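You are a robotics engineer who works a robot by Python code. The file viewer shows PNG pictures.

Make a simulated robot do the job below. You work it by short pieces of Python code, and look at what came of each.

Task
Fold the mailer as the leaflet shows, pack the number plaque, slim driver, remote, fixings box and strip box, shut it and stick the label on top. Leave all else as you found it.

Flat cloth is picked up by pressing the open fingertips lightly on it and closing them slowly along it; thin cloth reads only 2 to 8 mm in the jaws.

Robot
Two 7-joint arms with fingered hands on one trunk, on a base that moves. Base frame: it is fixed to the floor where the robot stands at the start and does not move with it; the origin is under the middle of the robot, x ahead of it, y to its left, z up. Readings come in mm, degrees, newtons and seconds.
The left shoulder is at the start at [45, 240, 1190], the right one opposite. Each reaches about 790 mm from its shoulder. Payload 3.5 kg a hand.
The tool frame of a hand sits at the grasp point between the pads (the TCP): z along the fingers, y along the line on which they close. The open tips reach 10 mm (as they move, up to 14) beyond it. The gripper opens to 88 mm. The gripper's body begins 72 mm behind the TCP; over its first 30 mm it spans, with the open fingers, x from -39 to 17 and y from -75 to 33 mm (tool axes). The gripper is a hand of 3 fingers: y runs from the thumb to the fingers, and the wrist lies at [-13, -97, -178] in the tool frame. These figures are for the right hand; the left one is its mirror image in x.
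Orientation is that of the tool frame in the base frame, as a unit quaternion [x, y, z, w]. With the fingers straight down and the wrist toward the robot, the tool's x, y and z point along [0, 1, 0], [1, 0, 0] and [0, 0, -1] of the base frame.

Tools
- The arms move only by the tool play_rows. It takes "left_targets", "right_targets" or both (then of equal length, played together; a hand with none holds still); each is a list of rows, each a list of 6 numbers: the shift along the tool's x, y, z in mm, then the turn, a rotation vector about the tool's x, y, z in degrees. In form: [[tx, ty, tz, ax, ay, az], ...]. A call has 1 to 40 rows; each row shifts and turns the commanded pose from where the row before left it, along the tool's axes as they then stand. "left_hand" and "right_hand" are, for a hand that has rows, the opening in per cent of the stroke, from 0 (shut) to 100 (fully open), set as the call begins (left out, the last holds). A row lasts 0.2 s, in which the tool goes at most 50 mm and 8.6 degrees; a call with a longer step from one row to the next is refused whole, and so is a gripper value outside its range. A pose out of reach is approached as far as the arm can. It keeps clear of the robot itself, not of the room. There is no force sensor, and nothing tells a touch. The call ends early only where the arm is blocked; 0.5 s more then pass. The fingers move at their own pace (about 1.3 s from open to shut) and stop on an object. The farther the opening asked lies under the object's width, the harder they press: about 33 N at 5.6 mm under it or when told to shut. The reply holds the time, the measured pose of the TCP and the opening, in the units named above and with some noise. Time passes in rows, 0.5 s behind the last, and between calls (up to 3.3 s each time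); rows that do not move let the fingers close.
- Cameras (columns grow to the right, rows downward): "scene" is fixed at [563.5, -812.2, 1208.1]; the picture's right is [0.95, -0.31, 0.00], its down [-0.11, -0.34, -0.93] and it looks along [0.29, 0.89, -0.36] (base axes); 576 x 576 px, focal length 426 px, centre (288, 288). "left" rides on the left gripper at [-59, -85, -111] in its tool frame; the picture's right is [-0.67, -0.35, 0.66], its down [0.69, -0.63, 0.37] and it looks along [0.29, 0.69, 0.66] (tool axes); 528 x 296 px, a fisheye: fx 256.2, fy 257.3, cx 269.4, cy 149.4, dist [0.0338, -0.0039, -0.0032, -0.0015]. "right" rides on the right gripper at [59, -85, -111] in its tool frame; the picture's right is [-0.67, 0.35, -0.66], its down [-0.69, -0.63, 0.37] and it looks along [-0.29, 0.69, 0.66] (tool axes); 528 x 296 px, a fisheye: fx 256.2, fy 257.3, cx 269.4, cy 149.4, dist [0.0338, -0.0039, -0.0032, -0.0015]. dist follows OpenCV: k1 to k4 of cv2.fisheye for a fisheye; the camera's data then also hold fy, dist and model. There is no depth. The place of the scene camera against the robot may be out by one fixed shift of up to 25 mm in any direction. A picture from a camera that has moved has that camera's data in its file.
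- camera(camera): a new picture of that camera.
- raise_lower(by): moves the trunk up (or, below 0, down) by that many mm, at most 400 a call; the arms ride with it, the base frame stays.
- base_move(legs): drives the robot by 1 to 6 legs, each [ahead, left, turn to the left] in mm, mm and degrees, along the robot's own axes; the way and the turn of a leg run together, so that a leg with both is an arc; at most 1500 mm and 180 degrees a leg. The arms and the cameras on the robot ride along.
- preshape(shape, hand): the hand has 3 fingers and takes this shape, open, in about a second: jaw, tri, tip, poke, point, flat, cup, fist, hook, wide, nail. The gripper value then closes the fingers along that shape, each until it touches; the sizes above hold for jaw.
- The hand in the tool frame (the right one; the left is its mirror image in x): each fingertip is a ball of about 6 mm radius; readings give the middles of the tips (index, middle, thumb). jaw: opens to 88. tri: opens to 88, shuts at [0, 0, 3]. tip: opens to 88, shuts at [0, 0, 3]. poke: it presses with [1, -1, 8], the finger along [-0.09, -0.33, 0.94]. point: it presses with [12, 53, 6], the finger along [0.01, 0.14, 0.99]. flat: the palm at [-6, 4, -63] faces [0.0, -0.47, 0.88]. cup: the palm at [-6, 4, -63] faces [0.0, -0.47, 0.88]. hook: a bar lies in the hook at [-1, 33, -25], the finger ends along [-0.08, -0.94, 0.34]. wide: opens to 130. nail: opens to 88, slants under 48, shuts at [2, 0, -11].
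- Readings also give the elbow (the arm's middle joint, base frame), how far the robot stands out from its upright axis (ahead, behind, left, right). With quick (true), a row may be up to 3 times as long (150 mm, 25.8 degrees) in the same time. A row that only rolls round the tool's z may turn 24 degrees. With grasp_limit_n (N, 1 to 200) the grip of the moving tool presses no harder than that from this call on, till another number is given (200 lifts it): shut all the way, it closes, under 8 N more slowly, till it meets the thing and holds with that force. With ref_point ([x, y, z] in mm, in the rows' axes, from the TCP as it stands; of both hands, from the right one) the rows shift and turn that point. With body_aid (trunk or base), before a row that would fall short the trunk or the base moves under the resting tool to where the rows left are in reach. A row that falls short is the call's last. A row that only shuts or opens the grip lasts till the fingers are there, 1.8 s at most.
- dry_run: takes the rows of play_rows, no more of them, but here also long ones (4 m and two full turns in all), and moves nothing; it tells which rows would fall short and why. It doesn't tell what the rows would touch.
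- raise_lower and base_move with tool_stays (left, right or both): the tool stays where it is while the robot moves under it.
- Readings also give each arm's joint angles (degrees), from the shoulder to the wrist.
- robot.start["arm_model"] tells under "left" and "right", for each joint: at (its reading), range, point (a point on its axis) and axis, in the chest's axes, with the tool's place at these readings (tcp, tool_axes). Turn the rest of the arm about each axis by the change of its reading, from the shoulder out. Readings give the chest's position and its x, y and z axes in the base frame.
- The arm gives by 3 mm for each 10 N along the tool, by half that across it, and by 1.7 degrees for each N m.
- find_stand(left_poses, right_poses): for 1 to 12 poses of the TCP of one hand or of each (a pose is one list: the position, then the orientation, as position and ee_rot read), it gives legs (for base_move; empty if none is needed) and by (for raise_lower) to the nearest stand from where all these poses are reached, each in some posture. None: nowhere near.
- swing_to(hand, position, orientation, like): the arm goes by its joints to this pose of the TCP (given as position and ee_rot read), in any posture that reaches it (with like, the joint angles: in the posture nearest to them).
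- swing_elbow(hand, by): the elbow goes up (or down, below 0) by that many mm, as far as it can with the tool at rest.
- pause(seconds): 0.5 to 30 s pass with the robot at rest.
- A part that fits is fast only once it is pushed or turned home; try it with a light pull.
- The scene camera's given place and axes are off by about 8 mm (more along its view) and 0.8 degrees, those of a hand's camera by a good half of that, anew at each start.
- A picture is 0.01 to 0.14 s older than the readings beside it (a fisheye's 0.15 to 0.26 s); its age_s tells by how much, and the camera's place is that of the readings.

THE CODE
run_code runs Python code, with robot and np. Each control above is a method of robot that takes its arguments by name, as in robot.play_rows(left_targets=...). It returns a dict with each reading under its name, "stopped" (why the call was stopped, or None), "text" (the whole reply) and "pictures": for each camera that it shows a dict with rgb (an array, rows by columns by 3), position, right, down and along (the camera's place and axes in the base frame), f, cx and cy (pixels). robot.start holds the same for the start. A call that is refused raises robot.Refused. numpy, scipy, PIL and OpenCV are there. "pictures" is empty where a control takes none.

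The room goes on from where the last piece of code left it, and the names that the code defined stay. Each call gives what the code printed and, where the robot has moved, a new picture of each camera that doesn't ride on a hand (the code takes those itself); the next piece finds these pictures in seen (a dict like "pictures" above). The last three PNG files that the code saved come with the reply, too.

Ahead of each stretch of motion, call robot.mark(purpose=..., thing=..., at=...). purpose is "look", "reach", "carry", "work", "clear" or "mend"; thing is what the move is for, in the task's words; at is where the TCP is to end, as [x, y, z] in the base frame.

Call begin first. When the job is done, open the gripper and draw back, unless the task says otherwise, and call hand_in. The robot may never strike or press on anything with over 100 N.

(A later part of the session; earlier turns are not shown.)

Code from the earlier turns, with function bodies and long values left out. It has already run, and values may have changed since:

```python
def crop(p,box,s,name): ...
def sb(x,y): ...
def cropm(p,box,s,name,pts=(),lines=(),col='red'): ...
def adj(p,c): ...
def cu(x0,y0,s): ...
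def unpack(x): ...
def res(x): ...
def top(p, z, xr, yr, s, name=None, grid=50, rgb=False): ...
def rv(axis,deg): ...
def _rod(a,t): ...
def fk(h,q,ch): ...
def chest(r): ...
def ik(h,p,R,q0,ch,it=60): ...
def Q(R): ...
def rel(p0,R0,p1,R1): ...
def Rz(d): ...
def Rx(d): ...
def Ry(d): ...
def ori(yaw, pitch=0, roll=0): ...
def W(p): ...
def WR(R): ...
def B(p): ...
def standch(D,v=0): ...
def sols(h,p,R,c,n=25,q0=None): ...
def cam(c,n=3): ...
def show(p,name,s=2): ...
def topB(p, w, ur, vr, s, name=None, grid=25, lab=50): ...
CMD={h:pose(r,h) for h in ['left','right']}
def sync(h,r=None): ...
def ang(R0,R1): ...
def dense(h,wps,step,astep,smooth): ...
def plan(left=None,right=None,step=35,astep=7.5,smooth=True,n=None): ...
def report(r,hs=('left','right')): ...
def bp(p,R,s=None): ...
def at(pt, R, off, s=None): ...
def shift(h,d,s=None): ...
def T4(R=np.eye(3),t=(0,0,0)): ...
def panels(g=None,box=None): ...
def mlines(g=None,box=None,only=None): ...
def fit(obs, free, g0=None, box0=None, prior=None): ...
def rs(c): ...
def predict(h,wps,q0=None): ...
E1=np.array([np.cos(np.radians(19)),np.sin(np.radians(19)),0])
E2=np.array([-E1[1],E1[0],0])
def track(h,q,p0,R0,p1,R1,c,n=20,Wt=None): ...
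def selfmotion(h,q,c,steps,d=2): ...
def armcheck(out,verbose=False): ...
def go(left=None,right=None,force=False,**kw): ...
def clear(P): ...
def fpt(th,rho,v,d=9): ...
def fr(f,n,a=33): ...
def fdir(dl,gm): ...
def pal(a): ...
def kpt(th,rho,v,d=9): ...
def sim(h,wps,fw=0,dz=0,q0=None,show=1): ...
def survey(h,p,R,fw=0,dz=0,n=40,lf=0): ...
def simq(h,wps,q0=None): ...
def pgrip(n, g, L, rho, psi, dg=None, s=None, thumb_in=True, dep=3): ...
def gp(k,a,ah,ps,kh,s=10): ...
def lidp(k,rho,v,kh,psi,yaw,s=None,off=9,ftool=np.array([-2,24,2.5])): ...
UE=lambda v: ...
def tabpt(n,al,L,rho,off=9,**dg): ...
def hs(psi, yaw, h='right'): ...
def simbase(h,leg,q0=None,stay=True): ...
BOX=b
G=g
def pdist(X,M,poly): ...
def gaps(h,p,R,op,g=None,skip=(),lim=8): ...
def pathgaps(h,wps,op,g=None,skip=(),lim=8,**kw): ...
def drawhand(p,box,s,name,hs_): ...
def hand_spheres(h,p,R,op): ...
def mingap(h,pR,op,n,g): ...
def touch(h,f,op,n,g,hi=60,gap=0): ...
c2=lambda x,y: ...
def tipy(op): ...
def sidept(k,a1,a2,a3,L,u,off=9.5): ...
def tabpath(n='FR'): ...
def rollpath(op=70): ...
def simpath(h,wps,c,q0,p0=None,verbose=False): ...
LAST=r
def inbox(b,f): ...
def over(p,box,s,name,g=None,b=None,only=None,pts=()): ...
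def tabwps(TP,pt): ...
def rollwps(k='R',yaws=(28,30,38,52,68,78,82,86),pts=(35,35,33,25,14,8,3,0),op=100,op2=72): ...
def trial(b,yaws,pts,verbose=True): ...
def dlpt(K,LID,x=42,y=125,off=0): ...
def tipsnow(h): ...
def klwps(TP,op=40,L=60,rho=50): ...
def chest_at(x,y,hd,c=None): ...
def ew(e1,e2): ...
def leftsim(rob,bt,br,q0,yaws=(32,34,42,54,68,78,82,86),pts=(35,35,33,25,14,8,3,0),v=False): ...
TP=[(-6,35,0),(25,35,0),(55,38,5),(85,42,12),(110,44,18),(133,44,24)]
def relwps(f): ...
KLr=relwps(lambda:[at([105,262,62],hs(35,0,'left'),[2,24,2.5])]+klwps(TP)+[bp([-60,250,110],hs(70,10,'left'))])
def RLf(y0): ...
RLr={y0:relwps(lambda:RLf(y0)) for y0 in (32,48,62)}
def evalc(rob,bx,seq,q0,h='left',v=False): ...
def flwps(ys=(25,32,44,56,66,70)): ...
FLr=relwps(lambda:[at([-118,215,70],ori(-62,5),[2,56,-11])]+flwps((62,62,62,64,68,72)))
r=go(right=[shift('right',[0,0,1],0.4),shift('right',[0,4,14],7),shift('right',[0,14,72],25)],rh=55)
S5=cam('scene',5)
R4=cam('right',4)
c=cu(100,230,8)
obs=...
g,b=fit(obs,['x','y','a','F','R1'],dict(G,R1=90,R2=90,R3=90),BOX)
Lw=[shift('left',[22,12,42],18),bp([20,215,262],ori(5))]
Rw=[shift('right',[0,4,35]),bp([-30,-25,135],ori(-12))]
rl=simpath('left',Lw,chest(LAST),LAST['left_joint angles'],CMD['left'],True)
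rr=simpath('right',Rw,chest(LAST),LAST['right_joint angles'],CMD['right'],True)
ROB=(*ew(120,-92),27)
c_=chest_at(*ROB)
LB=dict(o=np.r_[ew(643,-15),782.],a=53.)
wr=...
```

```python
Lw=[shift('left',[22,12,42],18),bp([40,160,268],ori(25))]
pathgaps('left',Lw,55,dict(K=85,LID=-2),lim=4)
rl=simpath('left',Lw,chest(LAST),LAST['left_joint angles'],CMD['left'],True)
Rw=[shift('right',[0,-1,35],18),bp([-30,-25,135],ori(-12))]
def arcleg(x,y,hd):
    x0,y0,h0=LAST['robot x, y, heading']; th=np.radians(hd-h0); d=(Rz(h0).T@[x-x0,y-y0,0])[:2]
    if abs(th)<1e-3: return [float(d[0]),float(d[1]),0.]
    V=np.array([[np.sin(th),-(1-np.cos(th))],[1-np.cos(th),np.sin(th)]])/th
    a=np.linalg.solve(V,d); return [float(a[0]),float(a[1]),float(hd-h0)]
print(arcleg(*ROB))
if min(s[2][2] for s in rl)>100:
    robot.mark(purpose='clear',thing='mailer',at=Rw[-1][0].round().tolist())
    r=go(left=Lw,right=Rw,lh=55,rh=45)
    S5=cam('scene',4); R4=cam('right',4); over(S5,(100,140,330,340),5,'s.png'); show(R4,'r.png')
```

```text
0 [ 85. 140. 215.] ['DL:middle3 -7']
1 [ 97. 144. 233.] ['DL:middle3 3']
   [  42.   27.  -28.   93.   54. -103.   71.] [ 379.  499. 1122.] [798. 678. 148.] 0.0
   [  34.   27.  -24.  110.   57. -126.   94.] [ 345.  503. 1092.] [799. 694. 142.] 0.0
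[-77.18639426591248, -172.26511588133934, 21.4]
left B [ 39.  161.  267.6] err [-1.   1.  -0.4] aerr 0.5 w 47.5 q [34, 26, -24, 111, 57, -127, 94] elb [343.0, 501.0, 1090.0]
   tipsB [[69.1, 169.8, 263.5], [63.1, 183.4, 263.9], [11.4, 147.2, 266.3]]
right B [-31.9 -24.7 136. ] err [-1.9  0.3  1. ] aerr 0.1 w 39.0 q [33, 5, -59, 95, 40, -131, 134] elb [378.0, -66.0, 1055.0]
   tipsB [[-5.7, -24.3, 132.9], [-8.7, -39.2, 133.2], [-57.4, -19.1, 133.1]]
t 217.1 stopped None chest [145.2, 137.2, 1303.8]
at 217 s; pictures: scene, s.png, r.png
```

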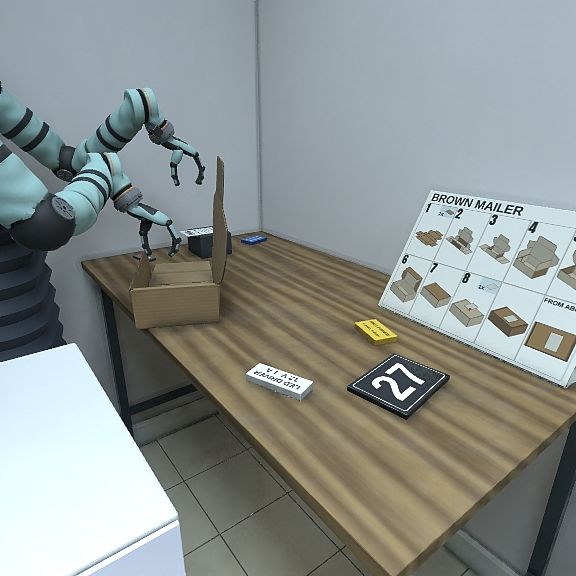

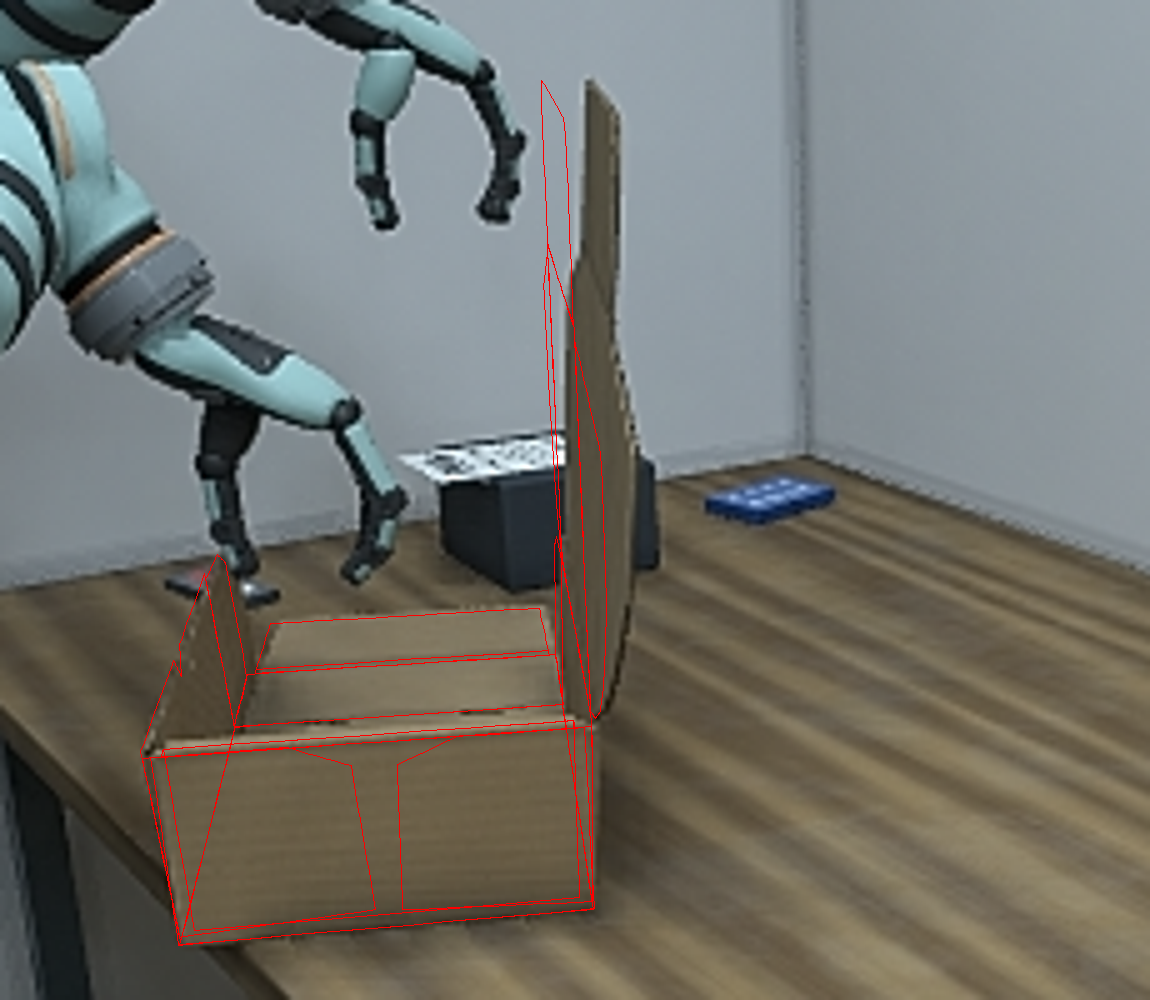

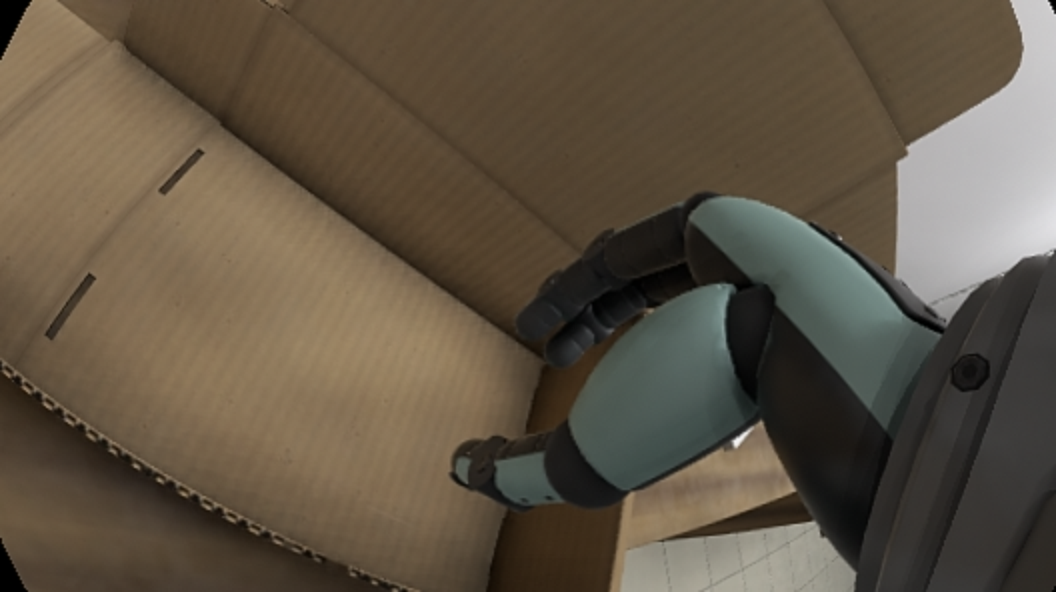

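```python
obs=[(R4,'base',(63.5,127.5),*c2(202,151)),(R4,'base',(28,127.5),*c2(162,192)),(R4,'base',(-28,127.5),*c2(93,275)),(R4,'base',(-63.5,127.5),*c2(49,338)),(R4,'LID',(0,122),*c2(288,10)),(R4,'LID',(167.5,-122),*c2(905,152)),(S5,'LID',(0,-122),*cu(100,140,5)(598,718)),(S5,'LID',(167.5,-122),*cu(100,140,5)(615,322)),(S5,'base',(-88,-135),*cu(100,140,5)(180,943)),(S5,'base',(88,-135),*cu(100,140,5)(596,908))]
g,b=fit(obs,['x','y','a','K','LID'],G,BOX); BOX.update(b); G.update(g)
robot.mark(purpose='reach',thing='mailer front wall',at=W([-96,-81,135]).round().tolist())
r=robot.base_move(legs=[arcleg(*ROB)]); LAST=r; sync('left'); sync('right'); report(r); print(r['robot x, y, heading'])
R4=cam('right',3); over(R4,(0,0,528,296),2,'r.png')
```

```text
res [-0.8, -0.3, -0.7, 0.4, -0.1, -0.1, -0.1, -0.8, 0.6, 1.6, -1.2, 0.4, 0.5, -0.4, -0.5, 1.5, 0.4, 1.0, 0.6, 0.8]
{'K': np.float64(85.8), 'LID': np.float64(-0.4)} [587.1 210.8 782. ] -5.66 {}
left B [-97.6 110.  267.7] err [0. 0. 0.] aerr 0.0 w 47.5 q [34, 27, -24, 110, 57, -126, 94] elb [175.0, 353.0, 1092.0]
   tipsB [[-72.7, 129.2, 263.7], [-83.2, 139.6, 264.2], [-118.4, 87.2, 266.2]]
right B [-97.6 -86.5 136.6] err [0. 0. 0.] aerr 0.0 w 39.0 q [33, 5, -59, 95, 40, -131, 134] elb [413.0, -164.0, 1054.0]
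   tipsB [[-73.3, -76.6, 133.4], [-70.8, -91.6, 133.5], [-123.4, -90.5, 133.8]]
t 218.5 stopped None chest [122.2, -67.9, 1303.8]
[143.9, -49.4, 26.8]
at 218 s; pictures: scene, r.png
```

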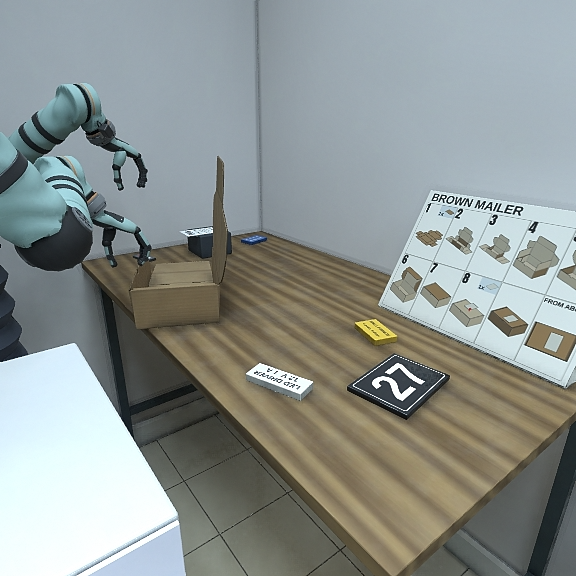

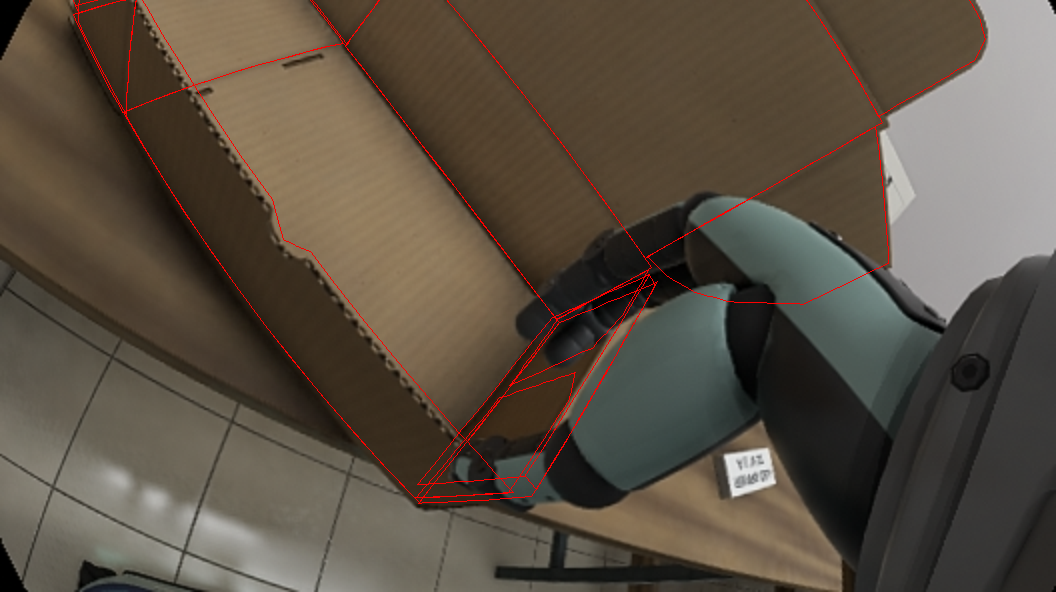

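```python
G['F']=85.
Lwait=inbox(LB,lambda:bp(KLr[0][0]+[5,30,20],KLr[0][1]))
Lmid=(np.array([455,400,985.]),inbox(LB,lambda:WR(hs(68,0,'left'))))
pu=-87.5-46*np.cos(np.radians(85))-1.3
Rw=[bp([pu,-32,112],ori(0)),bp([pu,-30,49],ori(0),25)]
pathgaps('left',[Lmid,Lwait],45,lim=25); pathgaps('right',Rw,36,lim=6)
go(left=[Lmid,Lwait],right=Rw,dry=True)
robot.mark(purpose='reach',thing='mailer front wall',at=Rw[-1][0].round().tolist())
r=go(left=[Lmid,Lwait],right=Rw,lh=42,rh=34)
r=go(right=[CMD['right']],n=1,rh=0,grasp_limit_n=200); print(r['right_fingertips'],r['left_gripper_width'])
R4=cam('right',3); over(R4,(0,0,528,296),2,'r.png'); L4=cam('left',3); over(L4,(0,0,528,296),2,'l.png')
```

```text
left: cab 694/621 wall 164/156 elbow zmin 1069 wrist zmin 959 end elb [   7.  363. 1081.] q [  6.  43. -25.  77. 104. -13.  10.] e 0.1
right: cab 156/424 wall 718/456 elbow zmin 1055 wrist zmin 1009 end elb [ 397.  -89. 1088.] q [  44.   -9.  -66.   54.   33. -105.  138.] e 0.0
DRY 8 every row is in reach
left fingertips at the last pose, as now bent (base frame): [[453.0, 466.0, 868.0], [447.0, 472.0, 856.0], [413.0, 420.0, 866.0]]
right fingertips at the last pose, as now bent (base frame): [[518.0, 197.0, 827.0], [517.0, 183.0, 827.0], [466.0, 197.0, 827.0]]
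left B [-181.7  219.4   82.8] err [-3.5  6.6 -2.3] aerr 0.2 w 37.7 q [5, 44, -24, 79, 97, -13, 17] elb [2.0, 371.0, 1079.0]
   tipsB [[-165.0, 236.8, 85.0], [-171.8, 241.6, 72.1], [-192.4, 196.9, 81.6]]
right B [-92.9 -25.3  47.9] err [-0.   4.7 -1.1] aerr 0.5 w 28.8 q [53, -4, -82, 57, 50, -104, 148] elb [431.0, -74.0, 1114.0]
   tipsB [[-72.3, -20.3, 44.8], [-71.8, -33.8, 45.5], [-114.2, -25.1, 45.1]]
t 220.8 stopped None chest [120.4, -58.4, 1301.8]
right B [-92.7 -24.9  48. ] err [ 0.1  5.1 -1. ] aerr 0.5 w 0.1 q [53, -4, -82, 57, 50, -104, 148] elb [431.0, -74.0, 1114.0]
   tipsB [[-87.2, -21.6, 45.6], [-86.1, -34.0, 44.9], [-97.5, -25.7, 45.5]]
t 222.5 stopped None chest [120.6, -58.2, 1301.9]
[[3.3, 5.5, 2.4], [-9.1, 6.5, 3.2], [-0.7, -4.8, 2.5]] 37.7
at 222 s; pictures: scene, r.png, l.png
```

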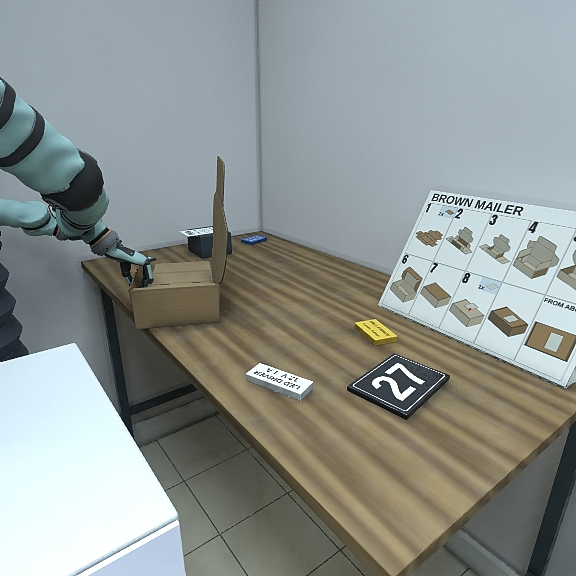

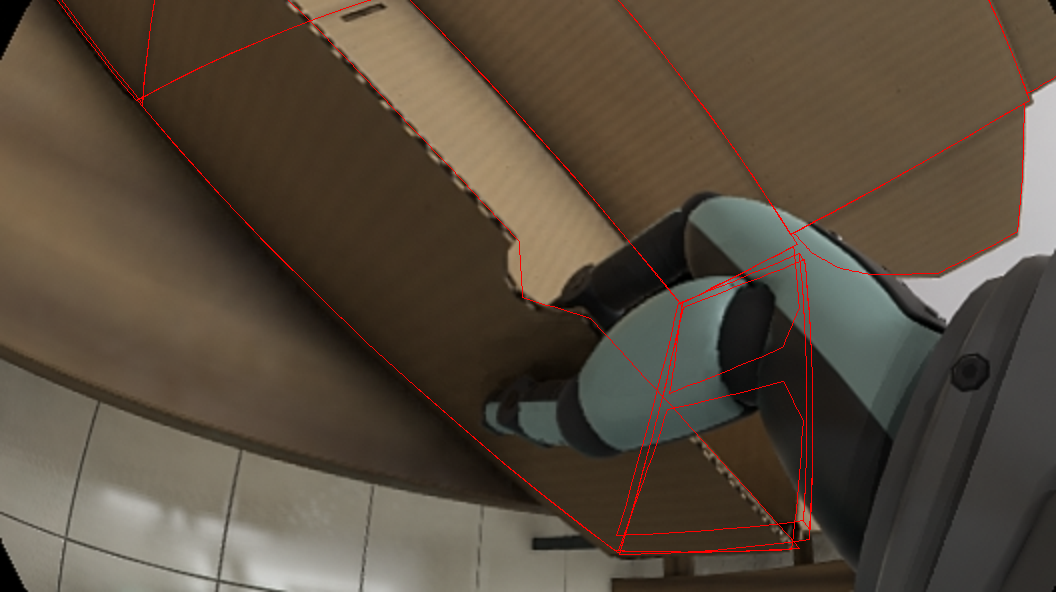

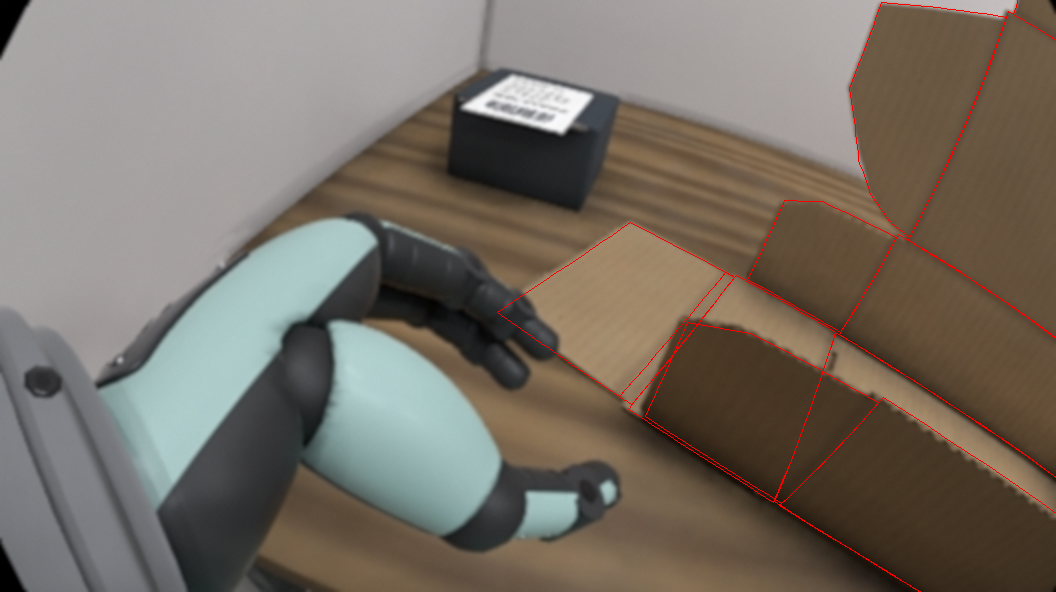

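```python
sync('left'); sync('right'); pr=B(CMD['right'][0]); B0=dict(BOX); Lview=L4
wr=[inbox(dict(o=B0['o']+(LB['o']-B0['o'])*k,a=B0['a']+(LB['a']-B0['a'])*k),lambda:bp([pr[0],pr[1],pr[2]+1.5],ori(min(4,12*k)))) for k in (.1,.33,.66,1)]
go(right=wr,dry=True)
robot.mark(purpose='carry',thing='mailer (left flap over the table edge)',at=wr[-1][0].round().tolist())
r=go(right=wr,astep=5,rh=0,quiet=True); BOX.update(LB); report(r)
S5=cam('scene',4); R4=cam('right',3); L4=cam('left',3)
over(S5,(60,140,330,360),4,'s.png'); over(R4,(0,0,528,296),2,'r.png'); over(L4,(0,0,528,296),2,'l.png')
```

```text
right: cab 235/317 wall 712/451 elbow zmin 1115 wrist zmin 1007 end elb [ 552. -200. 1195.] q [  65.   31. -104.   83.   30.  -39.   93.] e 0.0
DRY 9 every row is in reach
right fingertips at the last pose, as now bent (base frame): [[576.0, 110.0, 828.0], [587.0, 104.0, 828.0], [574.0, 100.0, 828.0]]
left B [ 89.9 298.8  83.3] err [-0.3 -0.3  0.4] aerr 0.0 w 37.7 q [5, 43, -23, 79, 98, -14, 16] elb [-0.0, 367.0, 1076.0]
   tipsB [[113.5, 293.6, 85.5], [114.1, 301.9, 72.6], [65.2, 296.3, 82.1]]
right B [-94.5 -26.2  50.8] err [-1.8 -1.3  1.3] aerr 0.3 w 0.1 q [65, 32, -105, 85, 30, -40, 95] elb [557.0, -201.0, 1198.0]
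   tipsB [[-88.5, -20.6, 48.3], [-91.2, -34.9, 48.9], [-98.3, -24.4, 48.9]]
t 225.5 stopped None chest [121.8, -58.9, 1303.1]
at 226 s; pictures: scene, s.png, r.png, l.png
```

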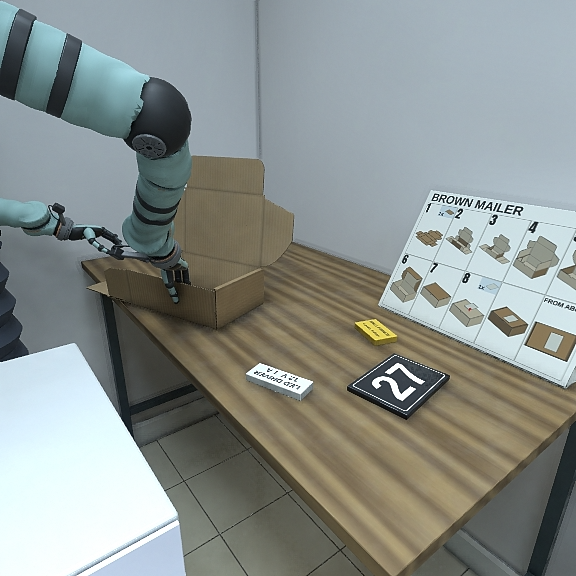

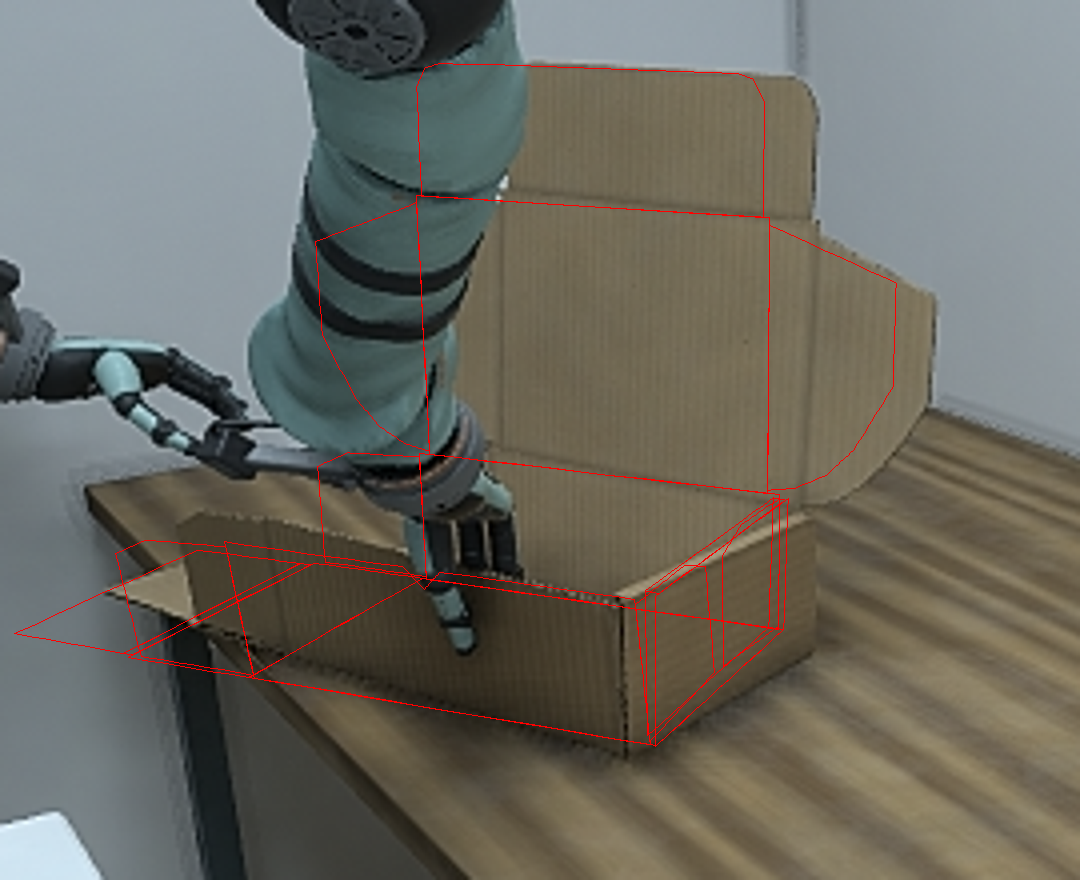

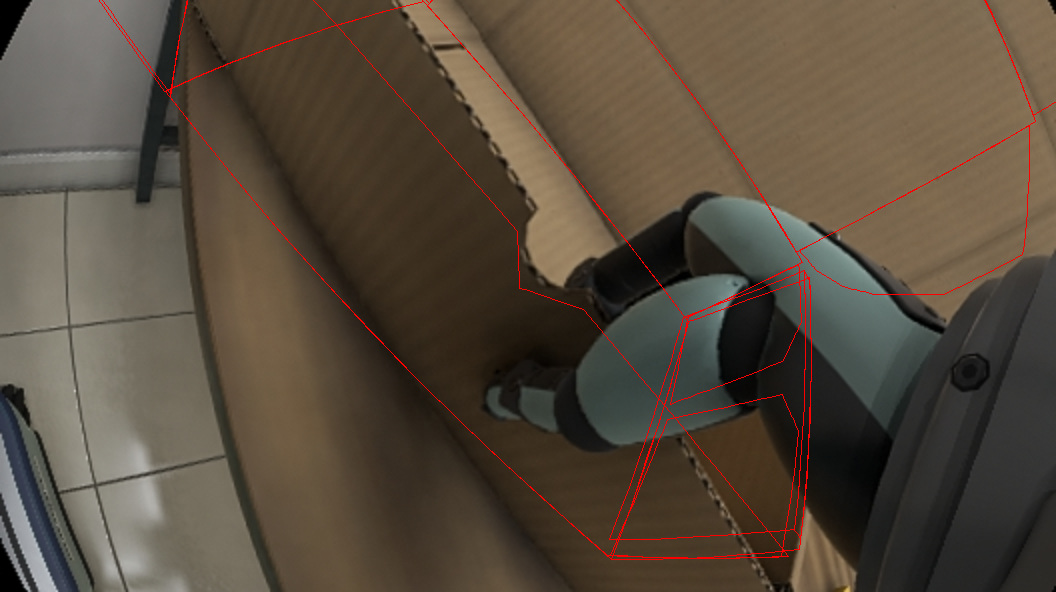

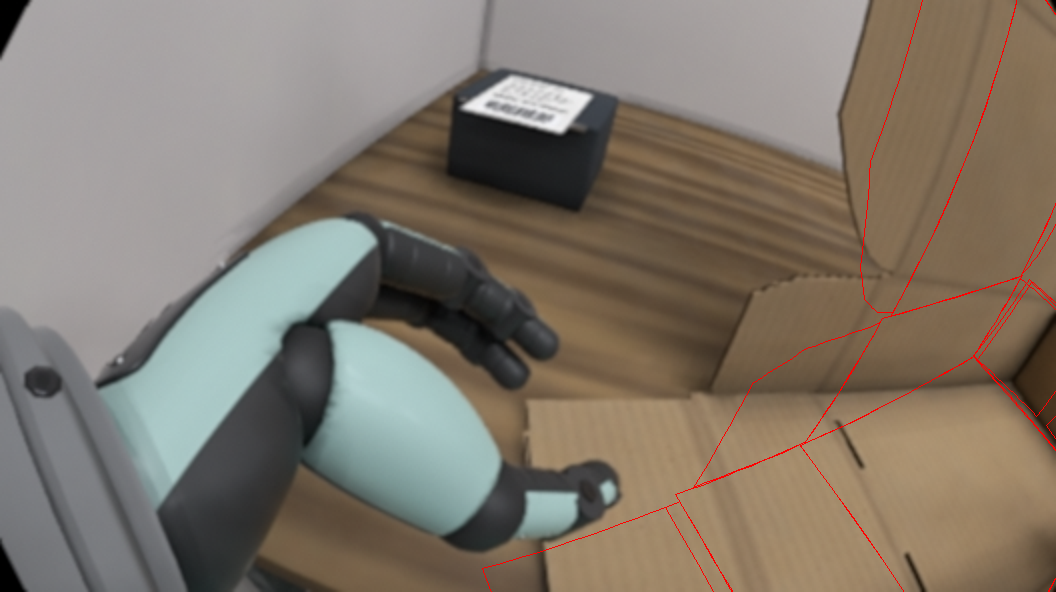

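```python
c=cu(60,140,4)
obs=[(S5,'base',(-89,-134),*c(627,756)),(S5,'base',(88,-135),*c(816,652)),(S5,'F',5,*c(621,599)),(S5,'L3',2,*c(104,593)),(S5,'LID',(167.5,-122),*c(817,220)),(S5,'DR',5,*c(936,296)),(S5,'LID',(167.5,122),*c(503,192)),
(L4,'L3',1,*c2(527,402)),(L4,'base',(63.5,127.5),*c2(837,421)),(L4,'base',(28,127.5),*c2(863,467)),(L4,'KL',1,*c2(711,388)),(L4,'LID',(0,122),*c2(892,270)),(L4,'DL',4,*c2(840,114)),(R4,'F',2,*c2(534,208)),(R4,'base',(-87.5,130),*c2(226,63))]
g,b=fit(obs,['x','y','a','F','K','LID','DR','DL'],G,dict(o=BOX['o'],a=39.)); BOX.update(b); G.update(g); report(LAST); print(BOX['o']@E1,BOX['o']@E2)
over(S5,(60,140,330,360),4,'s.png'); over(L4,(0,0,528,296),2,'l.png')
```

```text
res [-0.9, 2.6, 0.5, 0.8, -3.6, 3.0, 2.4, 0.3, -0.4, 2.1, 0.3, 1.4, 0.4, 0.4, 0.1, 3.9, 0.5, -0.5, 1.1, 0.4, -0.2, 3.2, -0.9, 1.0, -0.2, 0.4, -0.3, -3.6, 6.6, 3.8]
{'F': np.float64(88.3), 'K': np.float64(84.0), 'LID': np.float64(1.4), 'DR': np.float64(-6.1), 'DL': np.float64(-1.8)} [628.3 185.8 782. ] 39.96 {}
left B [ 14.3 328.5  83.3] err [-0.2 -0.4  0.4] aerr 0.0 w 37.7 q [5, 43, -23, 79, 98, -14, 16] elb [-0.0, 367.0, 1076.0]
   tipsB [[38.5, 328.8, 85.5], [37.2, 337.0, 72.6], [-9.2, 320.5, 82.1]]
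right B [-92.  -29.7  50.8] err [-1.5 -1.7  1.3] aerr 0.3 w 0.1 q [65, 32, -105, 85, 30, -40, 95] elb [557.0, -201.0, 1198.0]
   tipsB [[-87.4, -22.9, 48.3], [-86.8, -37.5, 48.9], [-96.1, -28.8, 48.9]]
t 225.5 stopped None chest [121.8, -58.9, 1303.1]
654.5710844707309 -28.90208183177434
at 226 s; pictures: s.png, l.png
```

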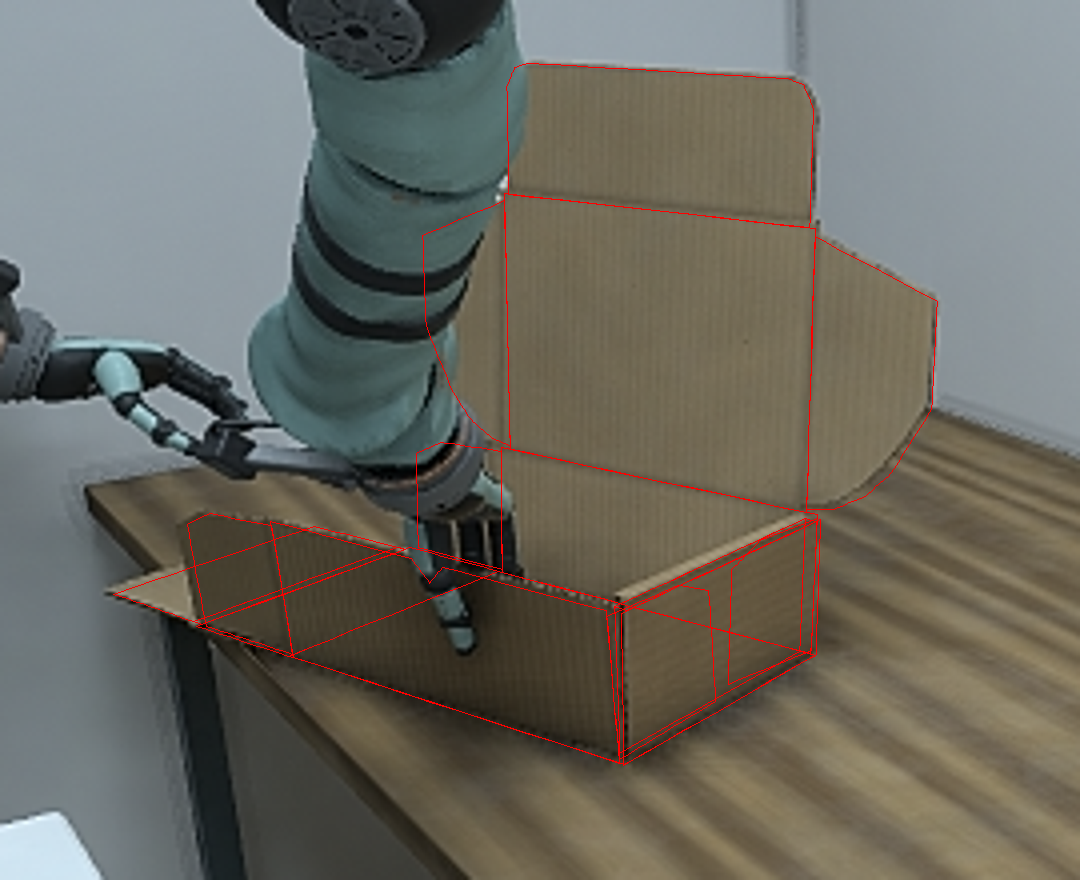

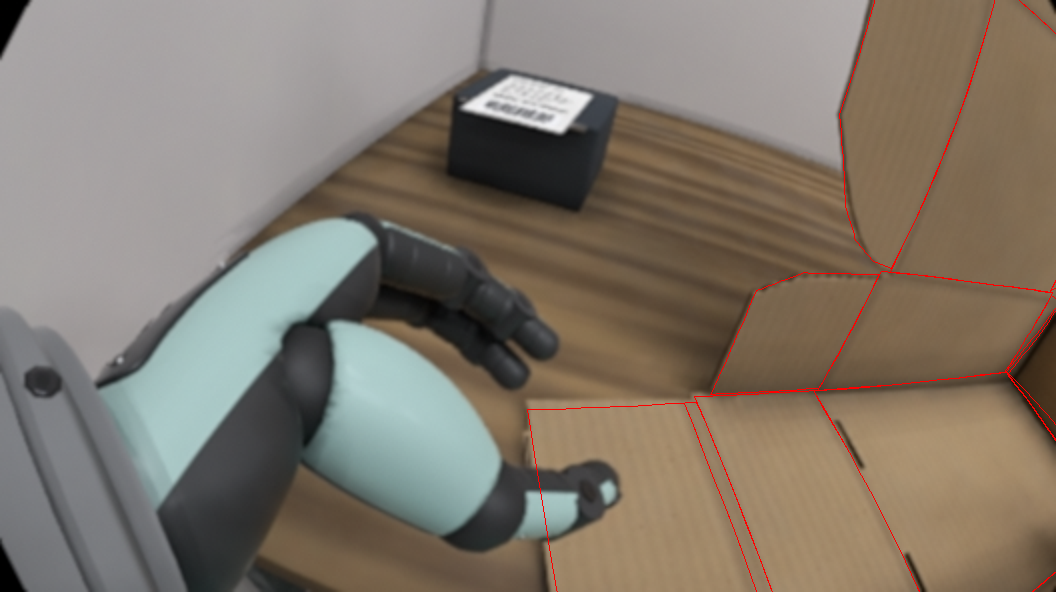

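```python
G.update(F=86,K=85,LID=0,DL=0,DR=-4)
KLr=relwps(lambda:[at([112,250,62],hs(38,0,'left'),[2,24,2.5])]+klwps([(-6,38,0)]+TP[1:]))
w_=[bp(*w) for w in KLr]
_=simpath('left',w_,chest(LAST),LAST['left_joint angles'],CMD['left'],True)
pp=W([-92,-29.7,0])
def boxa(a): return dict(o=np.r_[(pp-Rz(a)@[-92,-29.7,0])[:2],782.],a=a)
print(boxa(53))
w2=w_[:2]+[inbox(boxa(53),lambda:bp(*w)) for w in KLr[1:]]
_=simpath('left',w2,chest(LAST),LAST['left_joint angles'],CMD['left'],True)
```

```text
[ 28.  27. -17.  44. 114. -37. -10.] [ 147.  349. 1075.] [701. 765. 149.] 0.3
   [ 30.  20. -20.  41. 110. -31. -11.] [ 174.  325. 1070.] [669. 715. 165.] 0.3
   [ 23.  23. -22.  53. 109. -28.  -6.] [ 134.  324. 1054.] [669. 702. 224.] 0.3
   [ 22.  27. -29.  61. 102. -27.   2.] [ 117.  336. 1056.] [678. 687. 226.] 0.3
   [ 24.  28. -34.  63.  97. -29.   7.] [ 126.  342. 1063.] [695. 670. 222.] 0.1
   [ 28.  25. -35.  59. 100. -33.   3.] [ 151.  336. 1067.] [686. 660. 222.] 0.0
   [ 33.  21. -33.  48. 108. -41.  -7.] [ 185.  324. 1075.] [666. 660. 236.] 0.1
{'o': array([608.52446016, 195.27589861, 782.        ]), 'a': 53}
   [ 28.  27. -17.  44. 114. -37. -10.] [ 147.  349. 1075.] [701. 765. 149.] 0.3
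   [ 30.  20. -20.  41. 110. -31. -11.] [ 174.  325. 1070.] [669. 715. 165.] 0.3
   [ 11.  22. -16.  71.  59. -21.  37.] [  75.  299. 1029.] [669. 675. 217.] 0.1
   [  5.  21. -16.  77.  59. -19.  37.] [  49.  285. 1022.] [665. 658. 246.] 0.1
   [  4.  20. -16.  82.  55. -25.  38.] [  42.  277. 1019.] [660. 643. 251.] 0.1
   [  6.  20. -19.  83.  55. -31.  39.] [  54.  282. 1021.] [660. 628. 256.] 0.0
   [ 11.  21. -24.  79.  59. -32.  36.] [  79.  296. 1028.] [660. 621. 251.] 0.0
   [ 18.  24. -30.  72.  73. -30.  25.] [ 106.  318. 1043.] [666. 621. 239.] 0.2
at 226 s; pictures: none, as the robot has not moved
```

```python
hk=inbox(boxa(46),lambda:klwps([(4,37,0)])[0]); hk2=inbox(boxa(52),lambda:klwps([(5,35,0)])[0])
pathgaps('left',w_[:2],42,lim=6)
robot.mark(purpose='reach',thing='mailer back-left corner tab',at=w_[1][0].round().tolist())
r=go(left=[w_[0],w_[1]+(22,),hk+(14,),hk2+(14,)],lh=42,quiet=True); BOX.update(boxa(52)); report(r)
S5=cam('scene',4); R4=cam('right',3); L4=cam('left',3)
over(S5,(60,140,330,360),4,'s.png'); over(R4,(0,0,528,296),2,'r.png'); over(L4,(0,0,528,296),2,'l.png')
```

```text
left B [ 73.  187.9  55.3] err [ 0.3 -3.7  2.8] aerr 0.3 w 37.8 q [11, 27, -24, 72, 65, -13, 37] elb [66.0, 318.0, 1038.0]
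   tipsB [[97.8, 182.8, 57.7], [97.2, 190.8, 44.7], [48.3, 185.5, 54.0]]
right B [-92.  -30.   50.5] err [-1.8 -1.5  1. ] aerr 0.4 w 0.1 q [66, 32, -105, 85, 30, -40, 95] elb [553.0, -199.0, 1200.0]
   tipsB [[-87.5, -24.7, 46.9], [-86.5, -37.7, 47.3], [-95.8, -30.5, 48.0]]
t 228.8 stopped None chest [121.8, -57.5, 1303.0]
at 229 s; pictures: scene, s.png, r.png, l.png
```

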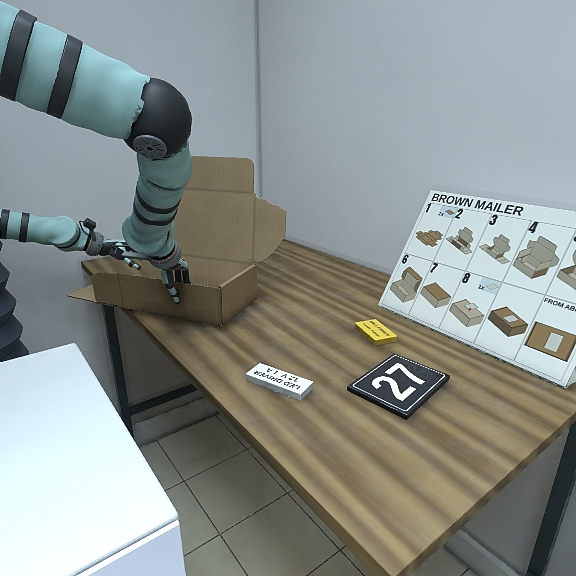

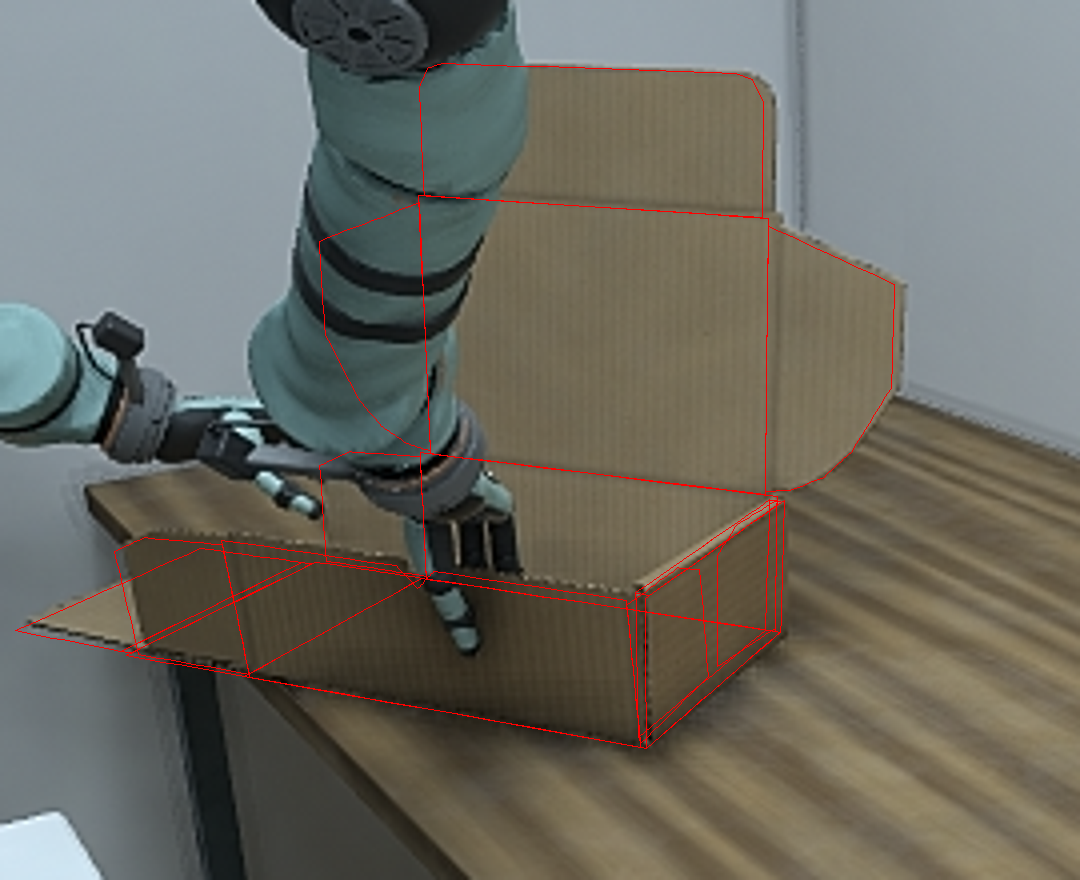

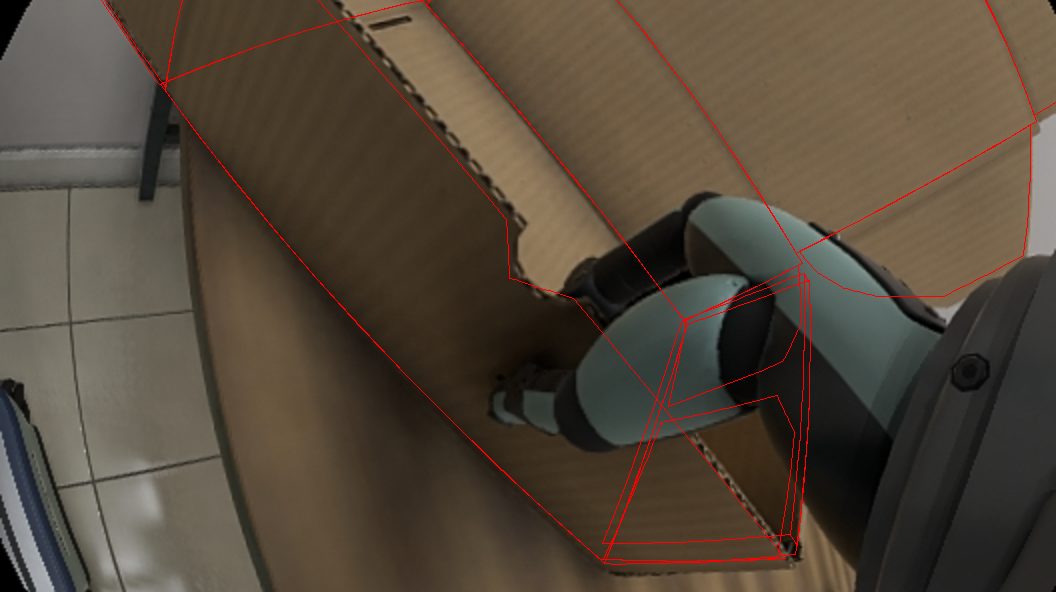

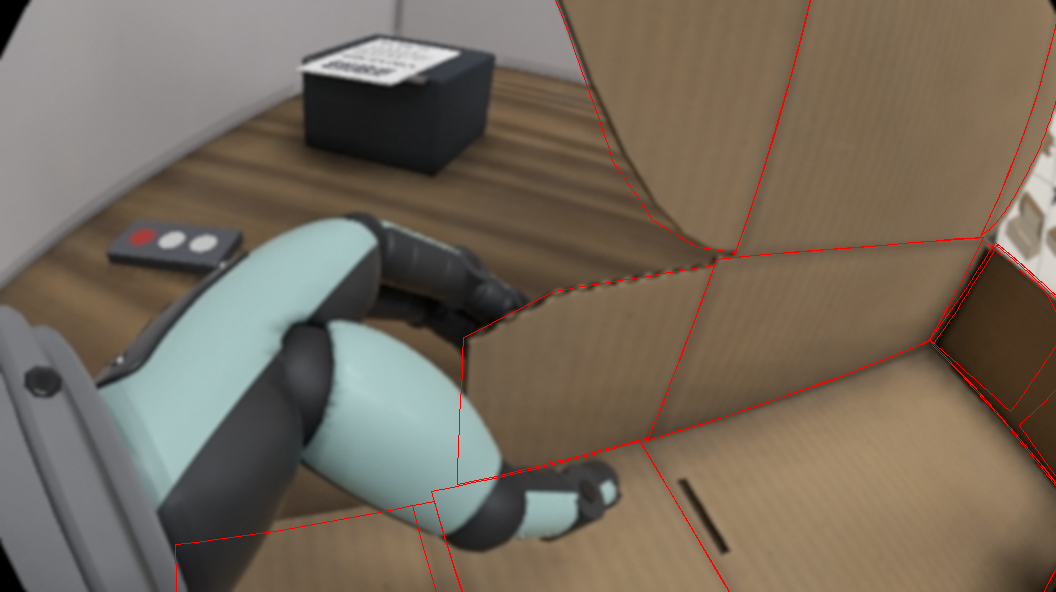

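```python
obs=[(S5,'base',(-89,-134),*c(648,746)),(S5,'base',(88,-135),*c(786,635)),(S5,'L3',2,*c(28,625)),(S5,'LID',(167.5,-122),*c(779,213)),(S5,'DR',5,*c(906,284)),(S5,'F',5,*c(643,592)),
(L4,'base',(63.5,127.5),*c2(683,479)),(L4,'base',(28,127.5),*c2(726,552)),(L4,'KL',2,*c2(467,340)),(L4,'LID',(0,122),*c2(735,252)),(R4,'F',2,*c2(520,228)),(R4,'base',(-63.5,127.5),*c2(370,27))]
obs=obs[:-1]+[(R4,'base',(63.5,127.5),*c2(410,19)),(R4,'base',(28,127.5),*c2(370,27))]
g,b=fit(obs,['x','y','a','F','K','LID','KL'],G,BOX); BOX.update(b); G.update(g); G['KL']=0; Lview2=L4
wp=klwps([(25,35,0),(55,38,5),(85,42,12),(110,44,18),(134,44,24)]); wp=[(p+Rz(BOX['a'])@[0,2,-2],R) for p,R in wp]
bk=[at(tabpt('KL',100,60,52,off=14),hs(44,18,'left'),[2,24,2.5]),at(tabpt('KL',78,66,62,off=22),hs(50,16,'left'),[2,24,2.5])]
robot.mark(purpose='work',thing='mailer back-left corner tab',at=wp[-1][0].round().tolist())
r=go(right=[shift('right',[-1,0,-10])],n=2,rh=0)
r=go(left=wp+bk,step=16,lh=42)
S5=cam('scene',4); R4=cam('right',3); L4=cam('left',3); gg=dict(G,KL=90)
over(S5,(60,140,330,360),4,'s.png',g=gg); over(R4,(0,0,528,296),2,'r.png',g=gg); over(L4,(0,0,528,296),2,'l.png',g=gg)
```

```text
res [2.0, 0.2, 0.6, -1.3, -2.0, 1.6, 0.3, 1.0, -0.4, -0.3, -1.9, 1.7, -0.7, -0.1, 0.6, 0.0, 1.8, -0.9, -0.7, 0.9, 0.2, -0.5, -0.3, -2.2, -0.3, -0.4]
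{'F': np.float64(85.1), 'K': np.float64(85.2), 'LID': np.float64(-3.4), 'KL': np.float64(1.3)} [614.4 195.9 782. ] 52.57 {}
right B [-95.9 -24.8  46.7] err [-0.9  0.1  7.2] aerr 0.5 w 0.1 q [65, 31, -105, 84, 29, -40, 95] elb [553.0, -202.0, 1193.0]
   tipsB [[-91.4, -19.1, 45.0], [-90.9, -31.7, 43.8], [-100.7, -26.3, 44.6]]
t 229.5 stopped None chest [120.9, -58.7, 1304.1]
left B [  8.7 169.5  71.8] err [-1.1 -2.4  1.8] aerr 0.2 w 38.2 q [8, 26, -23, 88, 50, -39, 48] elb [53.0, 313.0, 1035.0]
   tipsB [[31.1, 157.4, 72.9], [33.6, 168.2, 62.4], [-15.6, 174.3, 69.9]]
t 232.8 stopped None chest [121.0, -58.8, 1303.9]
at 233 s; pictures: scene, s.png, r.png, l.png
```

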